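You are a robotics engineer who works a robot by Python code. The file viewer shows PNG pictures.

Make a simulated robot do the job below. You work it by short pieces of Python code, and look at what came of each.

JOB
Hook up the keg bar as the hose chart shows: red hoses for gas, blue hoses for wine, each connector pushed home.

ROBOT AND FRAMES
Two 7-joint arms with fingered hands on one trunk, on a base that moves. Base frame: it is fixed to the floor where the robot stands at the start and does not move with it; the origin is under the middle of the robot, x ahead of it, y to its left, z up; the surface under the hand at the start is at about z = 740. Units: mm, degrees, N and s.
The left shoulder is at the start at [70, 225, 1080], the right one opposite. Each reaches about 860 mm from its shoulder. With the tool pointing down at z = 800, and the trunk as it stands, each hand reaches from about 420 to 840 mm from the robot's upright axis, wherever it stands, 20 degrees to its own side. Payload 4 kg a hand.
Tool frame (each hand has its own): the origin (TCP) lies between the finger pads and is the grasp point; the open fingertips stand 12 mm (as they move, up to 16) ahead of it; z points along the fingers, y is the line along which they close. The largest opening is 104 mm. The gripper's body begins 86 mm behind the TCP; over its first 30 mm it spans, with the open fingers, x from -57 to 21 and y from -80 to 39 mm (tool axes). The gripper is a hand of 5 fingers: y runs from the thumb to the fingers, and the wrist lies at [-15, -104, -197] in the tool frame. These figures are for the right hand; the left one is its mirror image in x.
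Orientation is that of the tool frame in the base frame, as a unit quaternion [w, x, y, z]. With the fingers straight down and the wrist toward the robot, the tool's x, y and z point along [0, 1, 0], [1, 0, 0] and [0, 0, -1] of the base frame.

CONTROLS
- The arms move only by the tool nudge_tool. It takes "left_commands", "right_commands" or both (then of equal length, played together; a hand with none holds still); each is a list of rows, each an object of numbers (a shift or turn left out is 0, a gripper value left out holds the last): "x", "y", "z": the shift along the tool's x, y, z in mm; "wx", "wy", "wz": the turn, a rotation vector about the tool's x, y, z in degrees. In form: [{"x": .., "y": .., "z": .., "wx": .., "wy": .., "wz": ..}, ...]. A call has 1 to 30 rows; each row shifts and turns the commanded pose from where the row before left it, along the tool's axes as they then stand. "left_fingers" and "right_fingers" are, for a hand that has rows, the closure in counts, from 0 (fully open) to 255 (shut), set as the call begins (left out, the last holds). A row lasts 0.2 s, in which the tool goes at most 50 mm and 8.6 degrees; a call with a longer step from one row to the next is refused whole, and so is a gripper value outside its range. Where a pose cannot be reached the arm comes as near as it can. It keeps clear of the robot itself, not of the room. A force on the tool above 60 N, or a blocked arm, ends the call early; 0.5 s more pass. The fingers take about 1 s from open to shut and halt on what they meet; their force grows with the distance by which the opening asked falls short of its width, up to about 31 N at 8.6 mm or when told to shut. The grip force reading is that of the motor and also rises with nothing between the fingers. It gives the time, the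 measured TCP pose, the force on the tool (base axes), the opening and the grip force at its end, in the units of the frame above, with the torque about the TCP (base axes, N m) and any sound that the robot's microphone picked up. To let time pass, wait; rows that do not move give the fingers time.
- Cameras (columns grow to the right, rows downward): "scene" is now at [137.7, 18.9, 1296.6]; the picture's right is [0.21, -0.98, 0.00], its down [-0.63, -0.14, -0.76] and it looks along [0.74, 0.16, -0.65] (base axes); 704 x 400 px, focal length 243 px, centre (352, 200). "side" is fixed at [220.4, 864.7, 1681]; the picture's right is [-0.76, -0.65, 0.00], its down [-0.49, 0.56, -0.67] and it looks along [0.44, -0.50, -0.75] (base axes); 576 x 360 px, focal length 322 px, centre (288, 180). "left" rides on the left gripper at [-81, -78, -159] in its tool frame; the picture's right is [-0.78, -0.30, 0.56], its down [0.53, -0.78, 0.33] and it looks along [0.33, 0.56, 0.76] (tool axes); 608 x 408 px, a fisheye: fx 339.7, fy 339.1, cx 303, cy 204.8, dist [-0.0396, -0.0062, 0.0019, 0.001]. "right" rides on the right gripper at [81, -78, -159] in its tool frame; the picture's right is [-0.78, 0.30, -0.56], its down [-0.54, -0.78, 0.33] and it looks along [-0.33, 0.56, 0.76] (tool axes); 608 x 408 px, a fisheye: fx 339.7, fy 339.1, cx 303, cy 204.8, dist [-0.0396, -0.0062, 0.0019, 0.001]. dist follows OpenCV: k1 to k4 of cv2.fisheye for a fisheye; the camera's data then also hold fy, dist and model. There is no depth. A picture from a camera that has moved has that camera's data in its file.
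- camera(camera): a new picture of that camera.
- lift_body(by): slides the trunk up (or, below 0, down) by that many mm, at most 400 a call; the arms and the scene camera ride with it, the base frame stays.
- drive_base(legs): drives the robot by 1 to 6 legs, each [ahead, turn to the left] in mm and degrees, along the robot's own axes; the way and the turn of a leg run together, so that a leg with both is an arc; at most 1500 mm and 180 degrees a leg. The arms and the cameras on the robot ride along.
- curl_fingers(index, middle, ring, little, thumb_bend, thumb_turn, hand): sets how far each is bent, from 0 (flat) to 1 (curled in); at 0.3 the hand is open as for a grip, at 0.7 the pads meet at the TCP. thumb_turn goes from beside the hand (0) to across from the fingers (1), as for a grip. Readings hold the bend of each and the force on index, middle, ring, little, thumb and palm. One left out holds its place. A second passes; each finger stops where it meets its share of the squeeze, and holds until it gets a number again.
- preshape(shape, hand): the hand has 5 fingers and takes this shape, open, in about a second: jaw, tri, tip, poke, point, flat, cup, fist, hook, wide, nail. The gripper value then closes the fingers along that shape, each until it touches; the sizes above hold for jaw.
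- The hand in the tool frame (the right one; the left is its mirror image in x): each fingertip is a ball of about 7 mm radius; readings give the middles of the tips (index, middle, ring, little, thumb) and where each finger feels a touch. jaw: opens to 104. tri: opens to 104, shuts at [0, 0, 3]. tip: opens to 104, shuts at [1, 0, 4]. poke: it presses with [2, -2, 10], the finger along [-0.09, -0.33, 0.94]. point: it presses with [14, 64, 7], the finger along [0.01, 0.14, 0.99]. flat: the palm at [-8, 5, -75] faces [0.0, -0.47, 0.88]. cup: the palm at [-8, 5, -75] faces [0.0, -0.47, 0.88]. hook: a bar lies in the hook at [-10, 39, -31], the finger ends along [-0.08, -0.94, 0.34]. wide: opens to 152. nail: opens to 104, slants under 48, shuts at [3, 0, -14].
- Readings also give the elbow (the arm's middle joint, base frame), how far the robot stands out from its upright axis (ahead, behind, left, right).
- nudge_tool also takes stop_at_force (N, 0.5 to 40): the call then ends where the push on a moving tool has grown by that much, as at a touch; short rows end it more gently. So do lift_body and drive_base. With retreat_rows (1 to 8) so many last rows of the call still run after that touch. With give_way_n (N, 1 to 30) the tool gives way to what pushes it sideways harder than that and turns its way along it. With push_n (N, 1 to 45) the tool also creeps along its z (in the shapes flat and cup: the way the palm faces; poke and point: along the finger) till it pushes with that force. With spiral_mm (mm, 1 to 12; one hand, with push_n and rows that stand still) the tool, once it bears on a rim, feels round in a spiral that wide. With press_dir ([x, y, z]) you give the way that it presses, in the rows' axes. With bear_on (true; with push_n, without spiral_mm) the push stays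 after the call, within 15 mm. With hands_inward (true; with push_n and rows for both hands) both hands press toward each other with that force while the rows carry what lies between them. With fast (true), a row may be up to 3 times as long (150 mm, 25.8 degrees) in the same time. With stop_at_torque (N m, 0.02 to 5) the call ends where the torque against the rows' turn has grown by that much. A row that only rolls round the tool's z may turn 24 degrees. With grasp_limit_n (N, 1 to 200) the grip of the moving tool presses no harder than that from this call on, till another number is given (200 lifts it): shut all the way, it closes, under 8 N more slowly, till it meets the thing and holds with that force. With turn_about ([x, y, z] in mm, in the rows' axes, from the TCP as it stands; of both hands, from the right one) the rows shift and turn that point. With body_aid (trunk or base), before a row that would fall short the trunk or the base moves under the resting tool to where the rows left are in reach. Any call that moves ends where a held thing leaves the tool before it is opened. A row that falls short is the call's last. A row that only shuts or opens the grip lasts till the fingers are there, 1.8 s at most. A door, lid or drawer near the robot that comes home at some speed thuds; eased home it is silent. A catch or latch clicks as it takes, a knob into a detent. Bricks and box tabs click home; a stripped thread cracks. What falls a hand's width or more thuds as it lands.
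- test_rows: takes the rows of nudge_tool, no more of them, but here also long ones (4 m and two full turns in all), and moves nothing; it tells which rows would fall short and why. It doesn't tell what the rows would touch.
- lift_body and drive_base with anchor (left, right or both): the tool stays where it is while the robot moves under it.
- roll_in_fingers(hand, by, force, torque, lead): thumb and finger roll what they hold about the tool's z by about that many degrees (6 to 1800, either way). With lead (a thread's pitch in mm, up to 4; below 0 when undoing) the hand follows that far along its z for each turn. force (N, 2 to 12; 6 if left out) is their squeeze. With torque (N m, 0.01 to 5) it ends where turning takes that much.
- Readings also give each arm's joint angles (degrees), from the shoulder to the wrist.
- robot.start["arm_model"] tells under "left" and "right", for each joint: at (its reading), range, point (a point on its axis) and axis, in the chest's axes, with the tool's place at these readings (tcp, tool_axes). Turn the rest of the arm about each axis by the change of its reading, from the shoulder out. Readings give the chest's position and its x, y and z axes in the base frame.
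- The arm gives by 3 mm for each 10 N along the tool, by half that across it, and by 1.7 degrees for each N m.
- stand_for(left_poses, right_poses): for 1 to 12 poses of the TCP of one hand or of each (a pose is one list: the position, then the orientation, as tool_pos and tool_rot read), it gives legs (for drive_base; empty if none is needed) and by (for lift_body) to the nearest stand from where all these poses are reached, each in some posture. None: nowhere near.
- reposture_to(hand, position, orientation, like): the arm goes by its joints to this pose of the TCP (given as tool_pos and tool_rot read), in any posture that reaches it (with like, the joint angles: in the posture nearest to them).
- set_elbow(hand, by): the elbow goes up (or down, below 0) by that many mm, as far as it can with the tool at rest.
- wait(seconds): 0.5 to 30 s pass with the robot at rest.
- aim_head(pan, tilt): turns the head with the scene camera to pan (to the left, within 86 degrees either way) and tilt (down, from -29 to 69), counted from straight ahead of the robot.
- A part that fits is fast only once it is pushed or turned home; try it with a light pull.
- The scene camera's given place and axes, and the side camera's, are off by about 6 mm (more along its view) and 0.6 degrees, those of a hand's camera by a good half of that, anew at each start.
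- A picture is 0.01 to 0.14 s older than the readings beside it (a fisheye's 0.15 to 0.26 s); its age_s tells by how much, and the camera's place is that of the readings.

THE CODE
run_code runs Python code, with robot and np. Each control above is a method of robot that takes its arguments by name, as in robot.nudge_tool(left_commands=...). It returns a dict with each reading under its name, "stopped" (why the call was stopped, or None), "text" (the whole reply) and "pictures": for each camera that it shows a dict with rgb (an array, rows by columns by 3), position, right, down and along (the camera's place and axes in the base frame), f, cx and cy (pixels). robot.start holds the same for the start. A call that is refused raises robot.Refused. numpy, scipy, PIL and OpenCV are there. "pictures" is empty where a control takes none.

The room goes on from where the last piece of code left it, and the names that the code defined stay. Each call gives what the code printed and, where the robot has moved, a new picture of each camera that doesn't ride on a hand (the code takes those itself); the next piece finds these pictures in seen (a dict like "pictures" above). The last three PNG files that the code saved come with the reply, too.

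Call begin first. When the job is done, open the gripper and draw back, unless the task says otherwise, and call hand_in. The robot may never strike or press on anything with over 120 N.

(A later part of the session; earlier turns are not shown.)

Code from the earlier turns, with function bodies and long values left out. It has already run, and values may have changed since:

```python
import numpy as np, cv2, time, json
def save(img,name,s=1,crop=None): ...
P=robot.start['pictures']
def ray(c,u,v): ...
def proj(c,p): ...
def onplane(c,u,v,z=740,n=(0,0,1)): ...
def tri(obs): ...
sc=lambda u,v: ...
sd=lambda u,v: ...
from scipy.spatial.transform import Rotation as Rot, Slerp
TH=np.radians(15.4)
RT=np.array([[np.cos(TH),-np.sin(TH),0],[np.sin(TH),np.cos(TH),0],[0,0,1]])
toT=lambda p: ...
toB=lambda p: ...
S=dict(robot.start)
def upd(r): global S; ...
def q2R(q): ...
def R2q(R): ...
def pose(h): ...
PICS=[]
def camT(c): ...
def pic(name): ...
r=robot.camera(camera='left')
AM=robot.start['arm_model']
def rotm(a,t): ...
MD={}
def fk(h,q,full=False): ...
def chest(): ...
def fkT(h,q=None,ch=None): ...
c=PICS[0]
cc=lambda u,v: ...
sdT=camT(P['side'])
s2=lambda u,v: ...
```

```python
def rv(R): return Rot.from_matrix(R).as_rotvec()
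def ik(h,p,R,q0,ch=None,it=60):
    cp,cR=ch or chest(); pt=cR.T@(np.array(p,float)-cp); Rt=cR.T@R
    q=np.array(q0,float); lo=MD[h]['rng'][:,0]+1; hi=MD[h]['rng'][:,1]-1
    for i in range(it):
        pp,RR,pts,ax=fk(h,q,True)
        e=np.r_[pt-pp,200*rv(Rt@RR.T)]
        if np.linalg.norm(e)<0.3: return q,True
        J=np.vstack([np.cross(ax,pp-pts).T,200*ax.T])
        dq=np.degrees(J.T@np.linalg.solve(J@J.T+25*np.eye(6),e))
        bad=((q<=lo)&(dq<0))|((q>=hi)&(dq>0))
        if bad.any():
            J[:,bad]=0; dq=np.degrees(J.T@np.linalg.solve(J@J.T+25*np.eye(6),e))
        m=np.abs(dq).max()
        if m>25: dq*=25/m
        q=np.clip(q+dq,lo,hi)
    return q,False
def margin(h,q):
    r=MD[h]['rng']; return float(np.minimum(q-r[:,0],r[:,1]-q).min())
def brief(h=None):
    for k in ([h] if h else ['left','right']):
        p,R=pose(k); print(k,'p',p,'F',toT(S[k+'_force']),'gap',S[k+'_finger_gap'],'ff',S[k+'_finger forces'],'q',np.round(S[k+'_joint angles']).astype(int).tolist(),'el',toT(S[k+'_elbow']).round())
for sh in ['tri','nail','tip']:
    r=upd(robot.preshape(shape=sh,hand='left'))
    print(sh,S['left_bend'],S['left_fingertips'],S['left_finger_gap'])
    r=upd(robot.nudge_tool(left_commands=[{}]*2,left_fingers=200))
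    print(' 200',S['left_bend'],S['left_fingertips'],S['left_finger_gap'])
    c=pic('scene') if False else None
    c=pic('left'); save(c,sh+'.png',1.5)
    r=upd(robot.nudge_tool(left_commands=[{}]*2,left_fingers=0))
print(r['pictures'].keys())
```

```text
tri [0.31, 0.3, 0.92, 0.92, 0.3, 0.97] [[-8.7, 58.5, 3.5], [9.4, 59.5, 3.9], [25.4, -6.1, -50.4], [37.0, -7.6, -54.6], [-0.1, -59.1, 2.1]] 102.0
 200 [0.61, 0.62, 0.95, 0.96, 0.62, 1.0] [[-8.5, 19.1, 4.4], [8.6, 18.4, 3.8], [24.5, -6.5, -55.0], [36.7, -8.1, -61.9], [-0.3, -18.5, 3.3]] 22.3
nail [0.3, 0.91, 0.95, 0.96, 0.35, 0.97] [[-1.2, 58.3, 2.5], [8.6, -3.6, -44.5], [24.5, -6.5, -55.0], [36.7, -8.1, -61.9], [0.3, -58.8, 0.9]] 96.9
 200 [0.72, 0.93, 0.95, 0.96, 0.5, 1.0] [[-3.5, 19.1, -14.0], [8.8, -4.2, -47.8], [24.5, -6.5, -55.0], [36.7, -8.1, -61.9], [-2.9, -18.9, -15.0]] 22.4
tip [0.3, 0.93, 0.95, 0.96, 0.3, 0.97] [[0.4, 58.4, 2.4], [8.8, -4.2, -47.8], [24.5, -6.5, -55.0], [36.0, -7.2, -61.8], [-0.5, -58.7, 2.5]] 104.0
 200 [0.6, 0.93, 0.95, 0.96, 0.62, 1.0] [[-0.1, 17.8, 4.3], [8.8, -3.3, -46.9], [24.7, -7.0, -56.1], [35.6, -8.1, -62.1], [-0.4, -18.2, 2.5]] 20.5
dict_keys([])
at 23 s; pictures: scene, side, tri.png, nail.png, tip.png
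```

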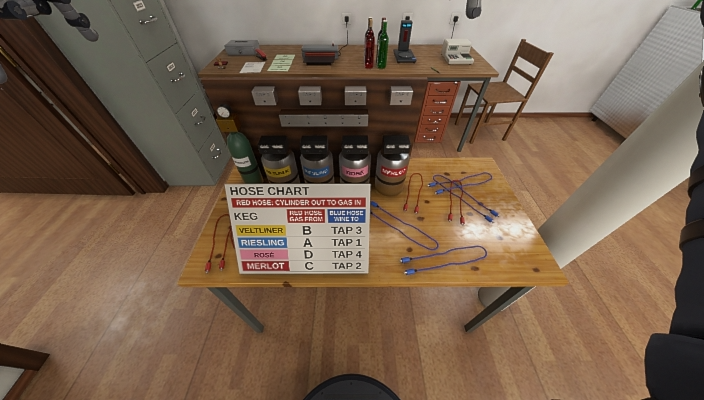

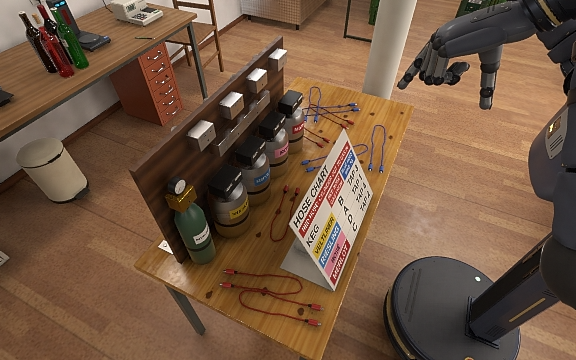

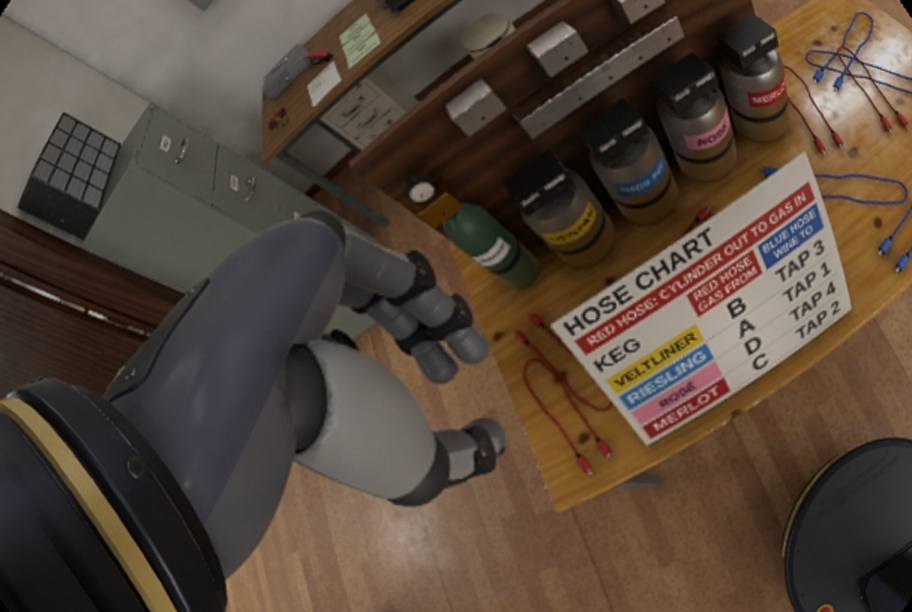

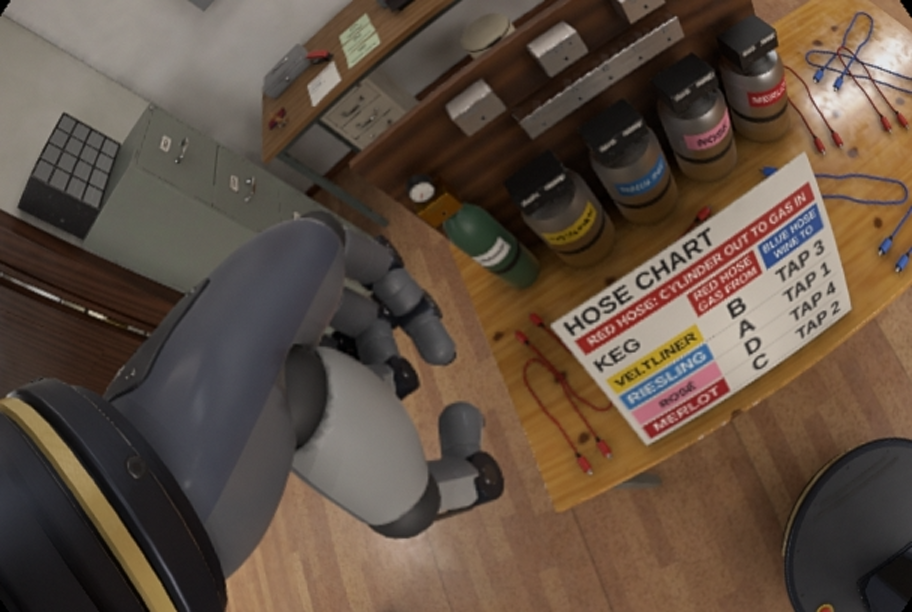

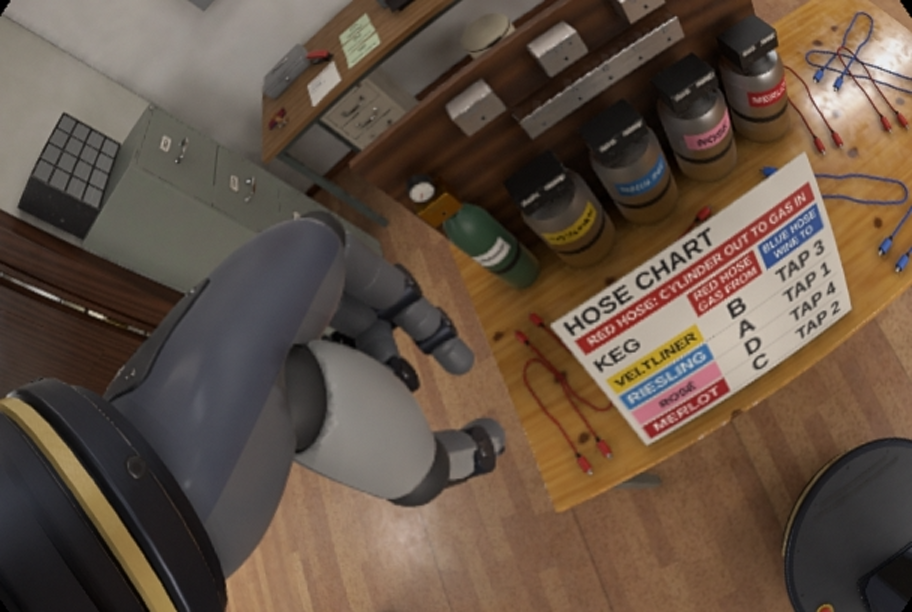

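```python
def sbox(Pn,lo,hi):
    lo=np.array(lo,float);hi=np.array(hi,float)
    d=np.maximum(lo-Pn,Pn-hi); return np.linalg.norm(np.maximum(d,0),axis=1)+np.minimum(d.max(1),0)
def scyl(Pn,c,r,z0,z1):
    d=np.c_[np.hypot(Pn[:,0]-c[0],Pn[:,1]-c[1])-r,np.maximum(z0-Pn[:,2],Pn[:,2]-z1)]
    return np.linalg.norm(np.maximum(d,0),axis=1)+np.minimum(d.max(1),0)
CH0=np.array([485,0,742.]); ca=np.arctan2(259,150); CHR=np.array([[np.cos(ca),0,np.sin(ca)],[0,1,0],[-np.sin(ca),0,np.cos(ca)]])
ENV={'table':lambda Pn:sbox(Pn,(442,-682,680),(1090,546,740)),
 'chart':lambda Pn:sbox((Pn-CH0)@CHR.T,(0,-58,-8),(303,364,3)),
 'foot':lambda Pn:sbox(Pn,(485,-58,740),(670,364,746)),
 'board':lambda Pn:sbox(Pn,(948,-250,740),(980,495,1170)),
 'taps':lambda Pn:sbox(Pn,(903,-195,1095),(950,318,1155)),
 'mani':lambda Pn:sbox(Pn,(920,-60,1010),(950,240,1065)),
 'kegs':lambda Pn:sbox(Pn,(820,-215,740),(950,330,935)),
 'heads':lambda Pn:sbox(Pn,(845,-200,900),(950,315,990)),
 'cyl':lambda Pn:scyl(Pn,(890,425),55,740,1110),
 'pillar':lambda Pn:scyl(Pn,(712,-877),120,0,3000)}
HS=np.array([[0,15,4,8],[0,-15,3,8],[2,28,-15,10],[6,34,-35,12],[8,25,-65,16],[-10,28,-35,11],[-28,26,-40,11],[-46,20,-48,11],[-44,5,-75,15],[-20,5,-75,22],[0,-30,-20,11],[3,-40,-50,14],[3,-40,-85,20],[-35,-25,-105,24],[-5,-25,-105,26],[-15,-55,-135,42],[-15,-80,-165,45],[-15,-104,-197,48],[81,-78,-159,22],[50,-78,-160,22]],float)
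def handS(h,p,R):
    a=HS.copy()
    if h=='left': a[:,0]*=-1
    return np.c_[p+a[:,:3]@R.T,a[:,3]]
def armS(h,q,ch=None):
    p,R,pts=fkT(h,q,ch)
    L=[handS(h,p,R)]
    for a,b,r0,r1,n in [(pts[5],pts[3],48,60,7),(pts[3],pts[1],62,65,6)]:
        s=np.linspace(0,1,n)[1:]; L.append(np.c_[a+(b-a)*s[:,None],r0+(r1-r0)*s])
    return np.vstack(L)
def clear(Sp,skip=(),i0=0):
    best=(1e9,None,None)
    for k,f in ENV.items():
        if k in skip: continue
        d=(f(Sp[:,:3])-Sp[:,3])[i0:]; i=int(d.argmin())
        if d[i]<best[0]: best=(round(float(d[i]),1),k,i+i0)
    return best
def selfclear(Sp,ch=None):
    cp,cR=ch or chest(); L=(Sp[:-4,:3]-cp)@cR
    return float(np.minimum(sbox(L,(-150,-160,-420),(130,160,80)),sbox(L,(-60,-100,80),(150,100,320))).__sub__(Sp[:-4,3]).min())
def pair(A,B): return float((np.linalg.norm(A[:,None,:3]-B[None,:,:3],axis=2)-A[:,None,3]-B[None,:,3]).min())
other=lambda h:'left' if h=='right' else 'right'
rng=np.random.default_rng(0)
def iks(h,p,R,ch=None,n=10,seed=None):
    out=[]; r=MD[h]['rng']
    for i in range(n):
        q0=np.array(S[h+'_joint angles'] if seed is None else seed) if i==0 else r.mean(1)+(rng.random(7)-.5)*(r[:,1]-r[:,0])*.8
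        q,ok=ik(h,p,R,q0,ch,it=40)
        if ok: out.append(q)
    return out
def path(p0,R0,p1,R1,step=35,ang=7):
    w=rv(R0.T@R1); n=int(max(1,np.ceil(np.linalg.norm(p1-p0)/step),np.ceil(np.degrees(np.linalg.norm(w))/ang)))
    return [(p0+(p1-p0)*i/n,R0@Rot.from_rotvec(w*i/n).as_matrix()) for i in range(1,n+1)]
def rows_of(p0,R0,L):
    rows=[]
    for p,R in L:
        d=R0.T@(p-p0); w=np.degrees(rv(R0.T@R))
        rows.append(dict(zip(['x','y','z','wx','wy','wz'],[round(float(a),3) for a in np.r_[d,w]]))); p0,R0=p,R
    return rows
def simpath(h,L,q=None,ch=None,skip=(),i0=0):
    q=np.array(S[h+'_joint angles'] if q is None else q); O=armS(other(h),S[other(h)+'_joint angles'],ch)
    worst=(1e9,); oks=True; sc_=1e9; pc=1e9; mg=1e9
    for p,R in L:
        q,ok=ik(h,p,R,q,ch); oks&=ok; A=armS(h,q,ch); c=clear(A,skip,i0)
        if c[0]<worst[0]: worst=c
        sc_=min(sc_,selfclear(A,ch)); pc=min(pc,pair(A[:-3],O[:-3])); mg=min(mg,margin(h,q))
    return dict(ok=oks,clear=worst,self=round(sc_),pair=round(pc),margin=round(mg),q=q)
def move(h,p=None,R=None,d=None,step=35,ang=7,check=8,skip=(),i0=0,**kw):
    p0,R0=pose(h)
    p=p0.copy() if p is None else np.array(p,float)
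    if d is not None: p=p+np.array(d,float)
    R=R0 if R is None else R
    L=path(p0,R0,p,R,step,ang)
    if check is not None:
        s=simpath(h,L,skip=skip,i0=i0)
        if s['clear'][0]<check: raise Exception('clearance %s'%s)
    rows=rows_of(p0,R0,L)
    for i in range(0,len(rows),30):
        r=upd(robot.nudge_tool(**{h+'_commands':rows[i:i+30]},**kw))
        if r['stopped']: print('STOP',r['stopped']); return r
    e=pose(h)[0]-p; ea=np.degrees(np.linalg.norm(rv(R.T@pose(h)[1])))
    if np.linalg.norm(e)>4 or ea>2: print('off',e,round(ea,1),r['text'].split('\n')[0:1],[l for l in r['text'].split('\n') if 'short' in l])
    return r
def repost(h,p,R,q=None):
    kw={} if q is None else {'like':[float(a) for a in q]}
    r=upd(robot.reposture_to(hand=h,position=[float(a) for a in toB(p)],orientation=R2q(RT@R),**kw))
    if r['stopped']: print('STOP',r['stopped'])
    return r
CAMN={'left':(np.array([-81,-78,-159.]),np.array([[-0.7762,-0.2966,0.5564],[0.5353,-0.7762,0.333],[0.3331,0.5563,0.7613]]).T),
      'right':(np.array([81,-78,-159.]),np.array([[-0.776,0.2959,-0.557],[-0.535,-0.7767,0.3326],[-0.3342,0.5561,0.7609]]).T)}
def lookpose(h,cpos,target,roll):
    a=np.array(target,float)-cpos; a/=np.linalg.norm(a)
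    rt=np.cross(a,[0,0,1.]) if abs(a[2])<.99 else np.array([0,-1.,0]); rt/=np.linalg.norm(rt); dn=np.cross(a,rt)
    C=np.c_[rt,dn,a]@rotm(np.array([0,0,1.]),np.radians(roll))
    U,_,Vt=np.linalg.svd(C@CAMN[h][1].T); R=U@Vt
    return np.array(cpos,float)-R@CAMN[h][0],R
r=upd(robot.drive_base(legs=[[170,0]])); print(r['stopped'],chest()[0])
r=upd(robot.preshape(shape='tip',hand='right'))
t0=time.time()
for h,cp_,tg in [('left',(690,230,1150),(900,200,1010)),('right',(690,-100,1150),(900,-70,1010)),('left',(560,-60,1000),(510,-190,740))]:
  for roll in range(-90,91,30):
    p,R=lookpose(h,np.array(cp_,float),tg,roll)
    s=simpath(h,path(*pose(h),p,R)); print(h,roll,p,s)
print(time.time()-t0)
```

```text
None [ 167.3    0.7 1278.6]
left -90 [ 844.4  171.8 1046.6] {'ok': True, 'clear': (25.0, 'heads', 6), 'self': 111, 'pair': 254, 'margin': 1, 'q': array([ 23.9,  24.4, -33.3, 101.6, -17.1, -53. , 170.8])}
left -60 [ 835.   176.8 1031.4] {'ok': True, 'clear': (13.9, 'chart', 16), 'self': 188, 'pair': 255, 'margin': 1, 'q': array([ 37.8,  44.8, -57.8, 101. , -16.4, -41.9, 170.8])}
left -30 [ 829.1  189.9 1019.7] {'ok': True, 'clear': (20.7, 'heads', 6), 'self': 207, 'pair': 255, 'margin': 7, 'q': array([ 41.9,  51.4, -60.7,  98.1,  -7.4, -25.8, 140.9])}
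left 0 [ 828.3  207.8 1014.7] {'ok': True, 'clear': (19.1, 'heads', 0), 'self': 208, 'pair': 255, 'margin': 6, 'q': array([ 53.1,  55.7, -69.4,  93.7,  27. , -15.7,  87.5])}
left 30 [ 832.8  225.5 1017.7] {'ok': True, 'clear': (21.8, 'heads', 0), 'self': 207, 'pair': 255, 'margin': 6, 'q': array([ 67. ,  55.8, -79.6,  88.9,  70.8, -20.2,  23.7])}
left 60 [ 841.5  238.4 1027.9] {'ok': True, 'clear': (22.1, 'taps', 7), 'self': 206, 'pair': 254, 'margin': 6, 'q': array([ 71.7,  51.6, -77.3,  85.1,  77.6, -36.2,  -9.7])}
left 90 [ 851.9  243.  1042.5] {'ok': True, 'clear': (12.2, 'taps', 7), 'self': 204, 'pair': 252, 'margin': 5, 'q': array([ 77.5,  46.3, -79.4,  83.3,  72. , -49.2, -29.9])}
right -90 [ 851.8 -112.9 1042.4] {'ok': False, 'clear': (13.4, 'taps', 7), 'self': 151, 'pair': 253, 'margin': 1, 'q': array([ 118.1,   13.9, -146. ,   83.2,  -90.2,   12.2, -171. ])}
right -60 [ 841.4 -108.2 1027.8] {'ok': True, 'clear': (22.2, 'taps', 7), 'self': 179, 'pair': 256, 'margin': 4, 'q': array([  69.1,   37.1,  -73.5,   87.7, -125.1,   44.3, -167.4])}
right -30 [ 832.8  -95.3 1017.7] {'ok': True, 'clear': (21.8, 'heads', 0), 'self': 180, 'pair': 257, 'margin': 5, 'q': array([  59.7,   40.3,  -69.2,   92.6, -140.4,   34.4, -131.4])}
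right 0 [ 828.4  -77.6 1014.8] {'ok': True, 'clear': (19.2, 'heads', 0), 'self': 164, 'pair': 259, 'margin': 1, 'q': array([  41.4,   35. ,  -52. ,   96.3, -163. ,   34.8,  -99.8])}
right 30 [ 829.2  -59.8 1019.9] {'ok': False, 'clear': (19.2, 'heads', 6), 'self': -47, 'pair': 260, 'margin': 1, 'q': array([  16. ,  -22. ,    9.3,   97.4, -163. ,   43.9, -152.6])}
right 60 [ 835.1  -46.8 1031.6] {'ok': False, 'clear': (32.3, 'heads', 6), 'self': 150, 'pair': 261, 'margin': 1, 'q': array([ 104.3,    4.9, -146. ,   97.1, -163. ,   67.9,   53.9])}
right 90 [ 844.6  -41.9 1046.7] {'ok': True, 'clear': (24.9, 'heads', 6), 'self': 148, 'pair': 261, 'margin': 1, 'q': array([ 100. ,    4.8, -141.9,   93.7, -163. ,   72.2,   78.3])}
left -90 [ 493.4 -133.5  832.4] {'ok': True, 'clear': (-12.0, 'chart', 8), 'self': 128, 'pair': 223, 'margin': 2, 'q': array([ 46.5,  21.5, -93.5,  93.5,  67.5, -32.8,  82.9])}
left -60 [ 502.5 -119.8  823.8] {'ok': True, 'clear': (-38.3, 'chart', 15), 'self': 118, 'pair': 232, 'margin': 3, 'q': array([ 46.5,  17.5, -88.1,  81.7,  92.8, -42.2,  29. ])}
left -30 [ 518.3 -112.7  817.2] {'ok': True, 'clear': (-45.8, 'chart', 15), 'self': 105, 'pair': 239, 'margin': 3, 'q': array([ 49. ,   9.7, -85.3,  68.6, 100.9, -56.2,  -7.5])}
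left 0 [ 536.6 -114.1  814.4] {'ok': True, 'clear': (-54.9, 'chart', 20), 'self': 98, 'pair': 244, 'margin': 4, 'q': array([ 53.1,   0.8, -86.2,  57.3, 101.4, -67.1, -36.1])}
left 30 [ 552.4 -123.5  816.1] {'ok': True, 'clear': (-32.6, 'chart', 20), 'self': 97, 'pair': 247, 'margin': 4, 'q': array([ 57. ,  -6.6, -89.2,  51.9,  98. , -73.1, -59.8])}
left 60 [ 561.6 -138.6  821.8] {'ok': True, 'clear': (-1.9, 'chart', 10), 'self': 100, 'pair': 249, 'margin': 4, 'q': array([ 60.4, -10.3, -93.9,  55.2,  92.4, -74.3, -78.5])}
left 90 [ 561.7 -155.2  830.1] {'ok': True, 'clear': (9.5, 'chart', 1), 'self': 107, 'pair': 240, 'margin': 4, 'q': array([ 64.1, -10.8, -99.9,  65.3,  85.4, -71.6, -93.1])}
1.7124862670898438
at 26 s; pictures: scene, side
```

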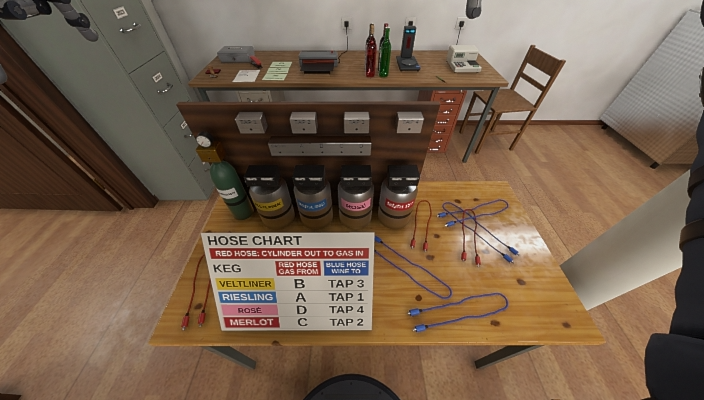

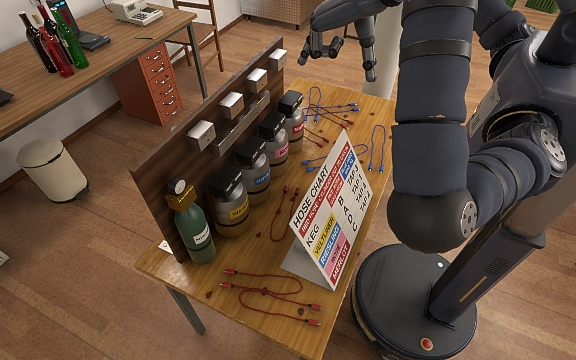

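```python
def jpath(h,q1,n=12,q0=None,skip=()):
    q0=np.array(S[h+'_joint angles'] if q0 is None else q0); O=armS(other(h),S[other(h)+'_joint angles']); w=(1e9,); sc_=1e9; pc=1e9
    for s in np.linspace(0,1,n):
        A=armS(h,q0+(q1-q0)*s); c=clear(A,skip); w=min(w,c,key=lambda a:a[0]); sc_=min(sc_,selfclear(A)); pc=min(pc,pair(A[:-3],O[:-3]))
    return w,round(sc_),round(pc)
def bestq(h,p,R,n=25,ch=None,skip=(),show=0):
    out=[]
    for q in iks(h,p,R,ch,n):
        A=armS(h,q,ch); c=clear(A,skip,i0=15)[0]
        out.append((min(margin(h,q),45)+min(c,80)*.5+min(selfclear(A,ch),80)*.5-0.01*np.abs(q[[4,6]]).sum(),q))
    out.sort(key=lambda a:-a[0])
    for s,q in out[:show]: print(round(s),q,'el',fkT(h,q,ch)[2][3])
    return out[0][1] if out else None
QQ={}
for h,cp_,tg,roll in [('left',(560,300,1450),(900,250,1150),30),('right',(560,-220,1450),(900,-170,1150),-30)]:
    p,R=lookpose(h,np.array(cp_,float),tg,roll); print(p)
    q=bestq(h,p,R,show=5); print(jpath(h,q)); QQ[h]=(p,R,q)
```

```text
[ 684.   297.7 1299.9]
115 [ 91.3  76.1 -59.  107.6  99.4 -66.6  21.8] el [ 332.2  540.4 1291.4]
115 [ 90.3  76.  -57.8 107.6  99.3 -67.   21.8] el [ 332.9  540.3 1290.1]
115 [ 128.1   77.6 -101.5  107.6  106.5  -58.    19.6] el [ 309.9  542.3 1331.3]
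115 [-19.8 107.5  39.9 107.6 116.  -48.6  15. ] el [ 288.7  535.1 1378.4]
115 [ 66.3  67.4 -25.9 107.6  90.8 -78.8  22.9] el [ 367.4  525.5 1241.1]
((242.6, 'taps', 0), 196, 255)
[ 684.  -217.5 1299.9]
108 [118.3  70.1 -90.2 114.4  95.8 -57.6  37.2] el [ 354.4 -529.1 1341.2]
107 [  80.2   63.4  -43.4  114.4  -94.3   74.7 -142.5] el [ 399.  -514.5 1266. ]
98 [-10.8 127.2  23.2 114.4 125.5 -29.2  21.8] el [ 295.3 -483.9 1477.7]
95 [ -48.6  110.5   74.3  114.4  -81.    52.8 -143.5] el [ 342.8 -528.  1363.4]
90 [  61.2   37.3   -7.5  114.4   67.6 -104.2   30.5] el [ 479.5 -423.2 1168.8]
((243.2, 'taps', 0), 172, 190)
at 26 s; pictures: none, as the robot has not moved
```

```python
for h in QQ:
    r=repost(h,*QQ[h]); brief(h)
def look(h,cp_,tg,roll,**kw):
    p,R=lookpose(h,np.array(cp_,float),tg,roll); move(h,p,R,**kw); robot.wait(seconds=0.5); upd(robot.wait(seconds=0.5)); c=pic(h); print('pic',c['id']); brief(h); return c
c=look('left',(630,330,1210),(900,300,1060),20); save(c,'a.png',2)
c=look('right',(630,-150,1210),(900,-120,1060),-20); save(c,'b.png',2)
```

```text
left p [ 684.   298.  1299.1] F [ 1.2 -0.4 -0.9] gap 104.0 ff [0.0, 0.0, 0.0, 0.0, 0.1, 0.0] q [90, 76, -57, 108, 99, -67, 22] el [ 335.  544. 1290.]
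right p [ 684.1 -217.1 1301.1] F [-0.6 -0.  -0.9] gap 104.1 ff [0.0, 0.0, 0.0, 0.0, 0.0, 0.1] q [115, 70, -86, 114, 95, -59, 37] el [ 357. -530. 1332.]
pic 4
left p [ 783.7  322.9 1090.2] F [ 0.5 -0.2  0.6] gap 104.0 ff [0.0, 0.0, 0.0, 0.0, 0.1, 0.0] q [60, 75, -68, 100, 89, -15, 15] el [ 329.  538. 1233.]
pic 5
right p [ 779.8 -144.3 1085.7] F [-0.3 -0.3 -0.5] gap 104.1 ff [0.0, 0.1, 0.1, 0.0, 0.0, 0.0] q [74, 58, -86, 112, 22, -31, 87] el [ 423. -494. 1228.]
at 39 s; pictures: scene, side, a.png, b.png
```

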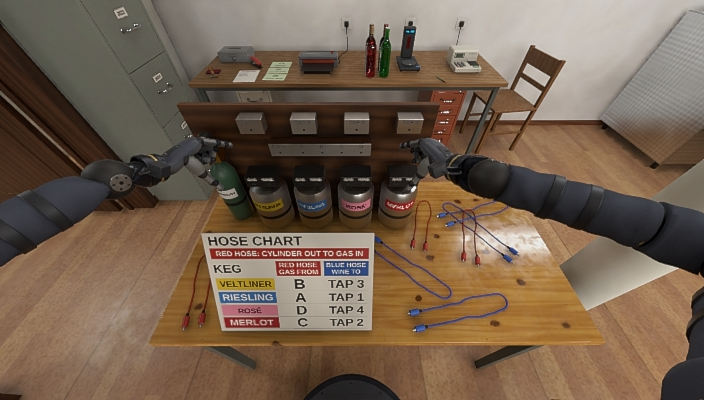

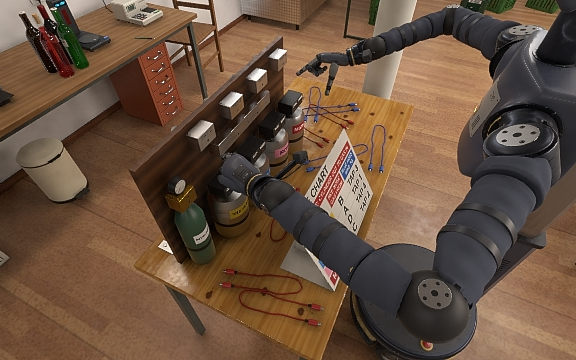

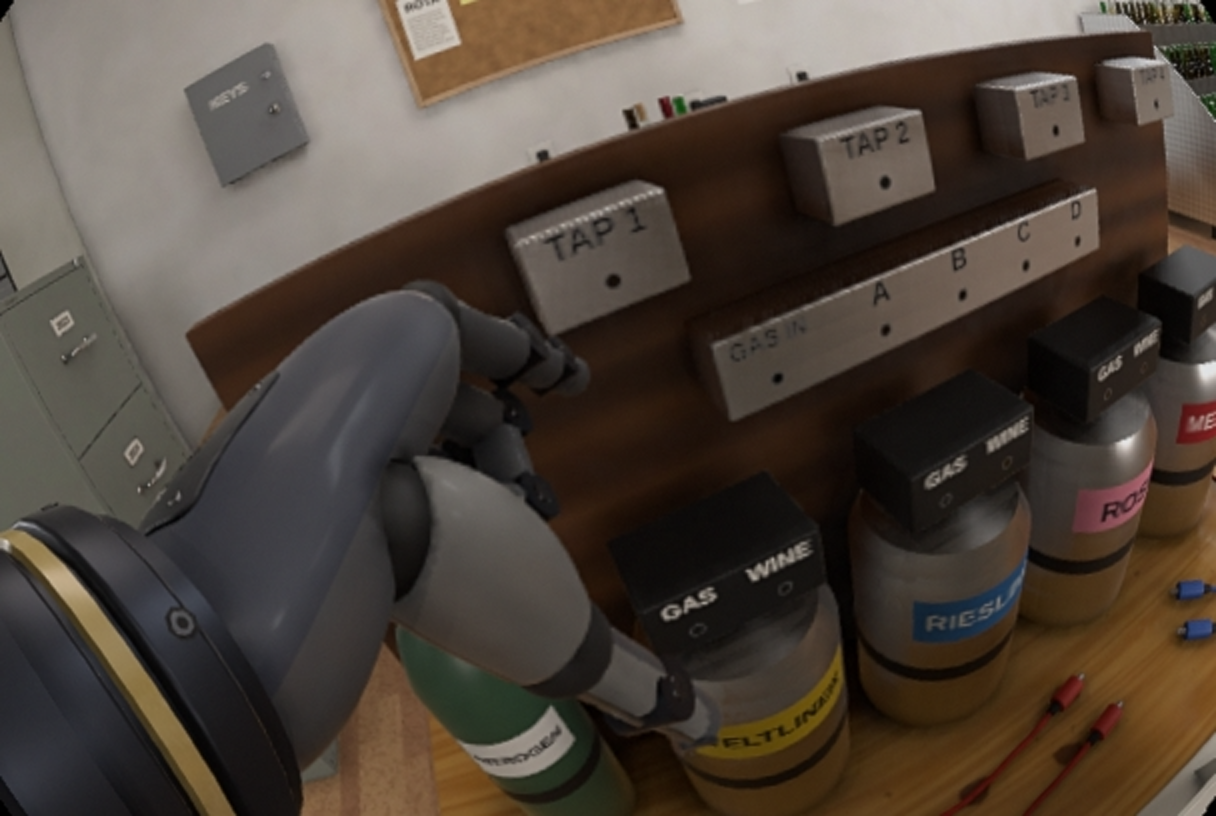

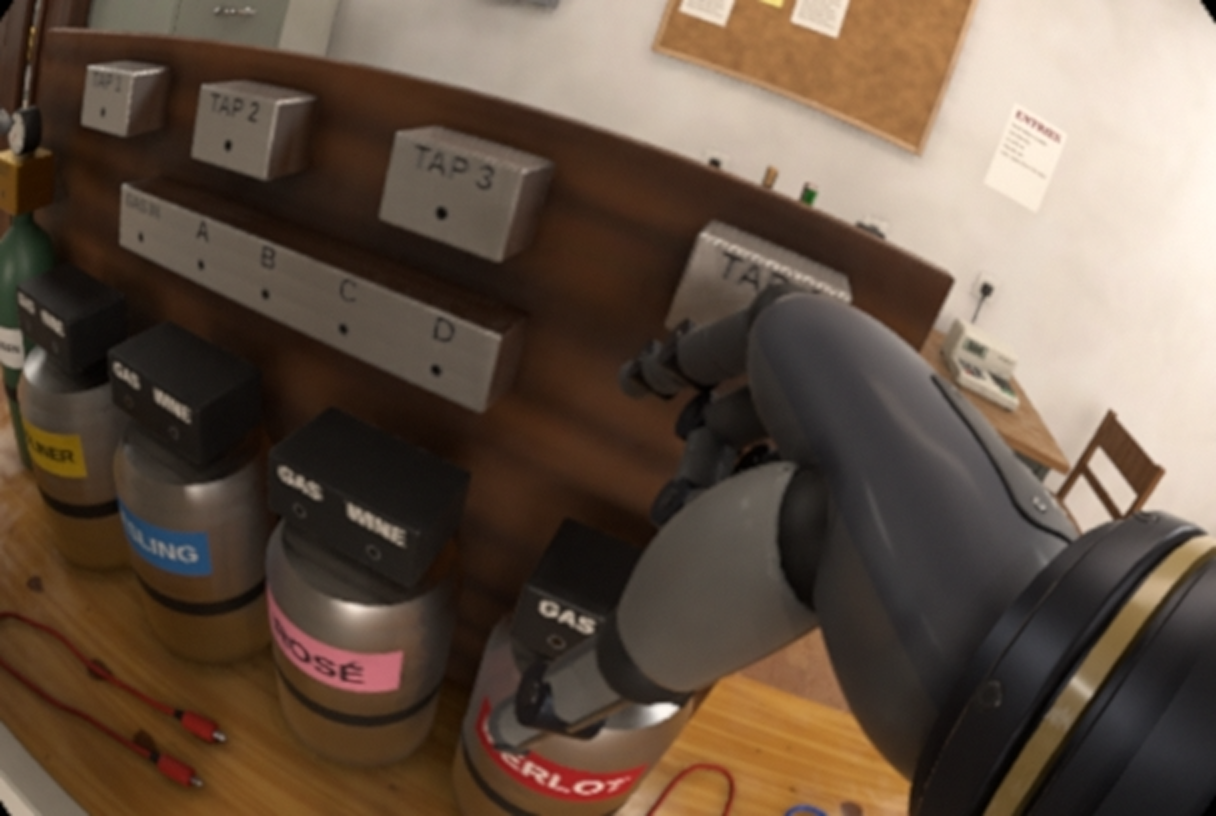

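```python
z2=lambda i,u,v,s=2:(PICS[i],(u+.5)/s-.5,(v+.5)/s-.5)
SOCK={}
for n,a,b in [('T1',(612,281),(103,112)),('T2',(885,183),(228,146)),('T3',(1055,130),(441,213)),('IN',(778,378),(141,237)),('A',(886,330),(201,264)),('B',(962,295),(265,294)),('C',(1025,266),(343,329)),('D',(1078,241),(436,370)),('W2',(1007,463),(174,434)),('G3',(1107,396),(299,510)),('G2',(946,500),(130,404))]:
    p,e=tri([z2(4,*a),z2(5,*b)]); SOCK[n]=p; print(n,p,e)
X=(1,0,0)
xk=SOCK['W2'][0]; xt=SOCK['T3'][0]
for n,i,uv,x in [('G1',4,(698,630),xk),('W1',4,(785,589),xk),('W3',5,(374,553),xk),('G4',5,(556,641),xk),('T4',4,(1156,105),xt)]:
    SOCK[n]=onplane(*z2(i,*uv),z=x,n=X); print(n,SOCK[n])
c=look('left',(640,470,1160),(900,470,1030),10); save(c,'a.png',2)
c=look('right',(650,-260,1130),(900,-260,1000),-10); save(c,'b.png',2)
```

```text
T1 [ 904.   279.  1117.9] [1.6, 1.6]
T2 [ 903.8  131.3 1118.2] [1.8, 1.8]
T3 [ 903.8  -16.6 1119.4] [2.2, 2.2]
IN [ 904.   213.8 1039.6] [1.8, 1.8]
A [ 903.6  145.  1040.2] [1.7, 1.7]
B [ 903.8   86.2 1040.1] [2.1, 2.1]
C [ 903.9   27.1 1040.2] [2.1, 2.1]
D [ 903.   -32.7 1041. ] [2.1, 2.1]
W2 [844.7 105.8 963.3] [2.3, 2.3]
G3 [844.5   6.  964. ] [1.7, 1.7]
G2 [845.6 152.4 962.4] [2.5, 2.5]
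G1 [844.7 301.2 966.6]
W1 [844.7 254.7 966.3]
W3 [844.7 -41.2 960.4]
G4 [ 844.7 -141.9  961.2]
T4 [ 903.8 -165.1 1121.6]
pic 6
left p [ 792.9  474.5 1040.9] F [-0.6 -0.3  0.8] gap 104.0 ff [0.0, 0.1, 0.1, 0.0, 0.0, 0.0] q [26, 71, -33, 77, 142, -22, -41] el [ 308.  532. 1184.]
pic 7
right p [ 803.8 -262.4 1010. ] F [-0.2  0.6  0.8] gap 104.1 ff [0.1, 0.0, 0.0, 0.0, 0.1, 0.0] q [47, 64, -67, 100, -4, -17, 109] el [ 362. -515. 1176.]
at 44 s; pictures: scene, side, a.png, b.png
```

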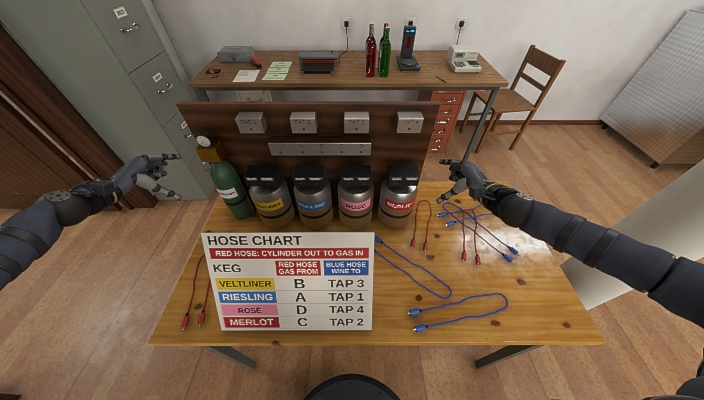

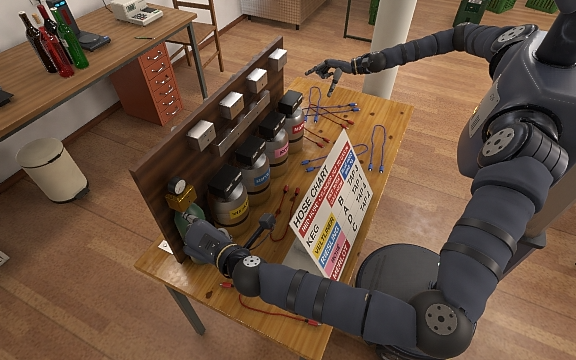

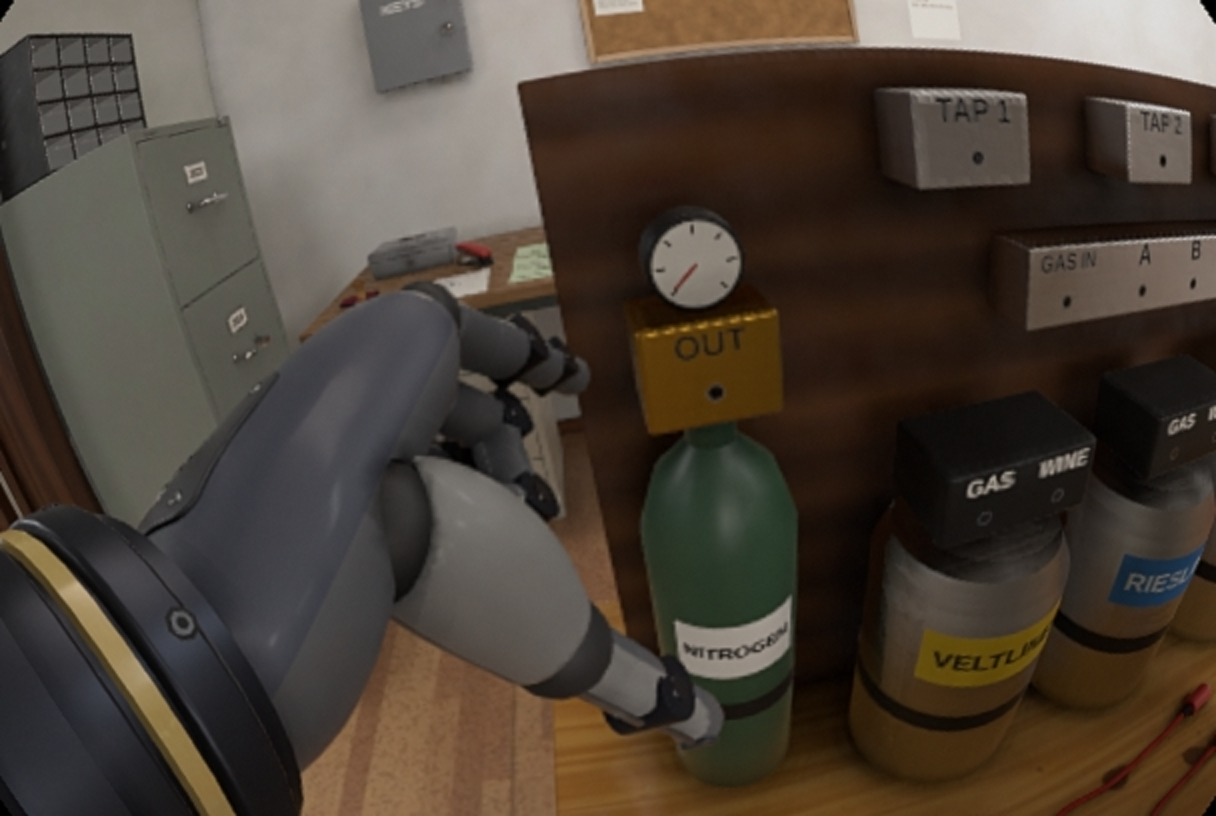

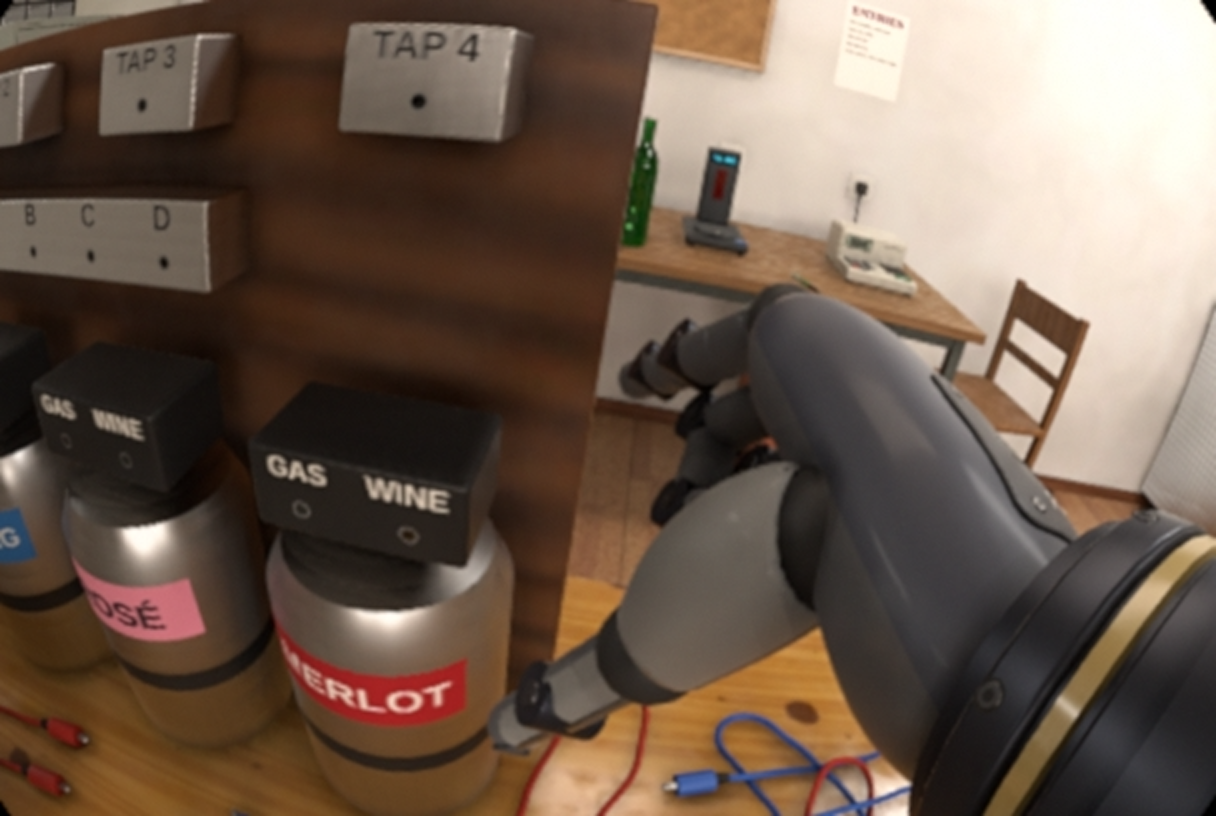

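```python
SOCK['W4']=onplane(*z2(7,408,535),z=xk,n=X); SOCK['OUT']=onplane(*z2(6,715,392),z=850,n=X); print(SOCK['W4'],SOCK['OUT'])
ENV['heads']=lambda Pn:sbox(Pn,(844,-212,900),(950,325,992))
move('right',d=(-40,-60,200))
for cp_,tg,roll in [((660,430,1270),(900,330,1030),60),((660,330,1150),(900,300,1020),0),((650,200,1160),(900,230,1020),-30),((690,120,1260),(900,130,1020),40),((650,40,1150),(900,40,1020),0),((640,260,1330),(900,100,1060),10)]:
    try: c=look('left',cp_,tg,roll,check=15)
    except Exception as e: print(e)
move('left',(700,400,1300))
for cp_,tg,roll in [((660,-250,1260),(900,-140,1030),-60),((660,-150,1150),(900,-140,1020),0),((650,-40,1160),(900,-70,1020),30),((690,40,1260),(900,30,1020),-40),((650,100,1160),(900,120,1020),0),((640,-120,1330),(900,0,1060),-10)]:
    try: c=look('right',cp_,tg,roll,check=15)
    except Exception as e: print(e)
```

```text
[ 844.7 -189.8  960.4] [ 850.   431.4 1052.3]
pic 8
left p [ 787.8  409.3 1126.1] F [0.2 0.6 0.5] gap 104.0 ff [0.0, 0.0, 0.1, 0.0, 0.0, 0.0] q [70, 58, -49, 66, 102, -77, -53] el [ 414.  499. 1232.]
clearance {'ok': True, 'clear': (-0.7, 'cyl', 7), 'self': 233, 'pair': 627, 'margin': 43, 'q': array([ 50.4,  67. , -69.9,  91.2, 100.5,   0.8,  15. ])}
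pic 9
left p [ 802.2  199.6 1038.5] F [-0.3 -0.7  0.3] gap 104.0 ff [0.0, 0.0, 0.0, 0.0, 0.0, 0.1] q [9, 17, -10, 110, -5, -38, 90] el [305. 315. 969.]
pic 10
left p [ 794.3  144.2 1098.2] F [ 0.2 -0.5  0.5] gap 104.0 ff [0.1, 0.0, 0.0, 0.0, 0.1, 0.0] q [57, 36, -44, 99, 51, -75, 34] el [ 479.  410. 1146.]
pic 11
left p [ 803.2   38.6 1029.2] F [0.6 0.7 0.6] gap 104.0 ff [0.0, 0.0, 0.1, 0.0, 0.0, 0.0] q [25, 18, -36, 104, -5, -46, 75] el [ 387.  318. 1001.]
pic 12
left p [ 742.4  200.5 1175.7] F [ 0.4  0.2 -0.2] gap 104.0 ff [0.0, 0.0, 0.1, 0.1, 0.0, 0.0] q [56, 57, -40, 100, 96, -57, 14] el [ 404.  495. 1186.]
off [ 2.6 -2.8 -2.4] 0.0 ['t: 65.6'] []
pic 13
right p [ 792.7 -223.2 1121.3] F [-0.  -0.1 -0.2] gap 104.1 ff [0.0, 0.1, 0.1, 0.1, 0.0, 0.0] q [94, 54, -91, 87, 108, -50, -31] el [ 448. -481. 1292.]
pic 14
right p [ 808.6 -141.2 1027.4] F [ 0.3 -0.2 -1.2] gap 104.1 ff [0.0, 0.0, 0.0, 0.1, 0.0, 0.0] q [38, 46, -53, 105, 3, -33, 98] el [ 396. -450. 1100.]
pic 15
right p [ 803.4  -37.4 1042. ] F [ 0.1 -0.   0.1] gap 104.1 ff [0.0, 0.0, 0.1, 0.0, 0.0, 0.0] q [22, 13, -41, 104, -33, -55, 121] el [ 377. -284.  985.]
pic 16
right p [ 792.7   14.4 1095.9] F [0.3 0.3 0.1] gap 104.1 ff [0.0, 0.1, 0.0, 0.1, 0.0, 0.1] q [67, 19, -59, 92, 42, -76, 51] el [ 536. -313. 1165.]
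pic 17
right p [ 801.   116.3 1033.9] F [0.3 1.  0.2] gap 104.1 ff [0.0, 0.0, 0.1, 0.0, 0.1, 0.1] q [41, 7, -56, 91, -12, -52, 92] el [ 463. -247. 1038.]
pic 18
right p [ 743.9  -75.3 1174.5] F [-0.3 -0.4 -0.2] gap 104.1 ff [0.0, 0.1, 0.0, 0.0, 0.0, 0.0] q [64, 45, -51, 109, 68, -57, 48] el [ 465. -449. 1184.]
at 86 s; pictures: scene, side
```

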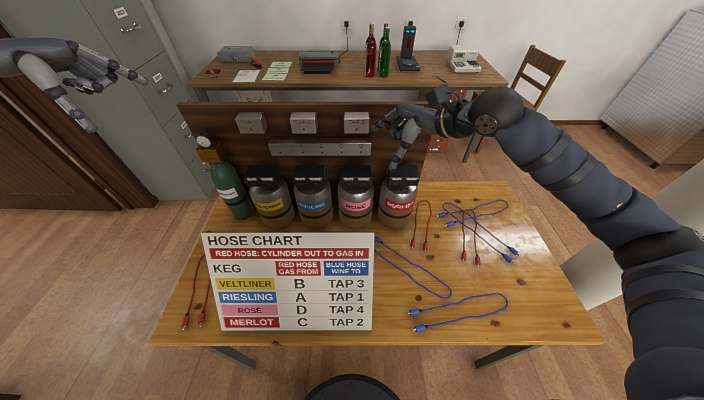

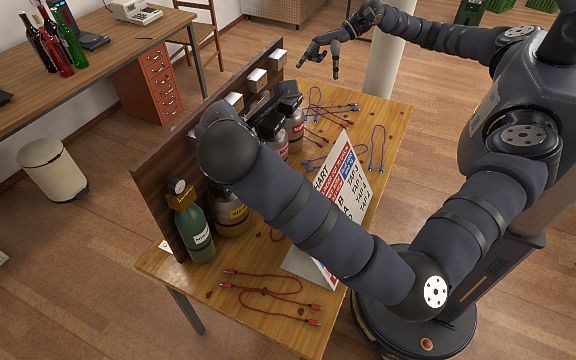

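```python
def projN(c,Pn):
    d=np.asarray(Pn,float)-c['position']
    x,y,z=d@c['right'],d@c['down'],d@c['along']
    if c.get('model')=='fisheye':
        r=np.hypot(x,y)+1e-9; t=np.arctan2(r,z); k=c['dist']
        td=t*(1+k[0]*t**2+k[1]*t**4+k[2]*t**6+k[3]*t**8)
        return np.stack([c['cx']+c['f']*td*x/r,c['cy']+c['fy']*td*y/r],-1)
    return np.stack([c['cx']+c['f']*x/z,c['cy']+c['f']*y/z],-1)
def rect(c,o,eu,ev,half,res):
    hu,hv=(half,half) if np.isscalar(half) else half
    a=np.arange(-round(hu/res),round(hu/res)+1)*res; b=np.arange(-round(hv/res),round(hv/res)+1)*res
    G=np.array(o,float)+a[None,:,None]*np.array(eu,float)+b[:,None,None]*np.array(ev,float)
    uv=projN(c,G).astype(np.float32)
    return cv2.remap(np.ascontiguousarray(c['rgb']),uv[...,0],uv[...,1],cv2.INTER_CUBIC)
EU,EV=np.array([0,-1.,0]),np.array([0,0,-1.])
def tmpl(kind,res=.25):
    a=np.arange(-26,27)*res; r=np.hypot(*np.meshgrid(a,a))
    T=(r>3.4).astype(np.float32) if kind=='disc' else ((r>2.9)&(r<4.2)).astype(np.float32)
    return cv2.GaussianBlur(T,(0,0),.7/res)
def findsock(c,n,p=None,half=14):
    p=SOCK[n] if p is None else p; res=.25
    im=rect(c,p,EU,EV,half,res); g=im.astype(np.float32).mean(2)
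    T=tmpl('ring' if n[0] in 'GW' else 'disc'); M=cv2.matchTemplate(g,T,cv2.TM_CCOEFF_NORMED)
    j,i=np.unravel_index(M.argmax(),M.shape); s=M.max()
    du=(i-(M.shape[1]-1)/2)*res; dv=(j-(M.shape[0]-1)/2)*res
    pp=p+du*EU+dv*EV
    return proj(c,pp),float(s),(du,dv),im
OBS=[]; tiles=[]
names=list(SOCK)
for c in PICS[4:]:
    row=[]
    for n in names:
        uv=proj(c,SOCK[n]); dist=np.linalg.norm(SOCK[n]-c['position'])
        if not(8<uv[0]<600 and 8<uv[1]<400) or dist>480: row.append(np.zeros((64,64,3),np.uint8)); continue
        u,s,dd,im=findsock(c,n); im=im.copy()
        if n[0] in 'GW': im=np.clip(im*2.5,0,255).astype(np.uint8)
        good=s>(.6 if n[0] in 'GW' else .8)
        cv2.circle(im,(int(56+dd[0]*4),int(56+dd[1]*4)),24,(0,255,0) if good else (255,0,0),1)
        row.append(cv2.resize(im,(64,64),interpolation=cv2.INTER_AREA))
        if good: OBS.append((c['id'],n,u))
    tiles.append(np.hstack(row))
save(np.vstack(tiles),'a.png'); print(names,len(OBS))
```

```text
['T1', 'T2', 'T3', 'IN', 'A', 'B', 'C', 'D', 'W2', 'G3', 'G2', 'G1', 'W1', 'W3', 'G4', 'T4', 'W4', 'OUT'] 144
at 86 s; pictures: a.png
```

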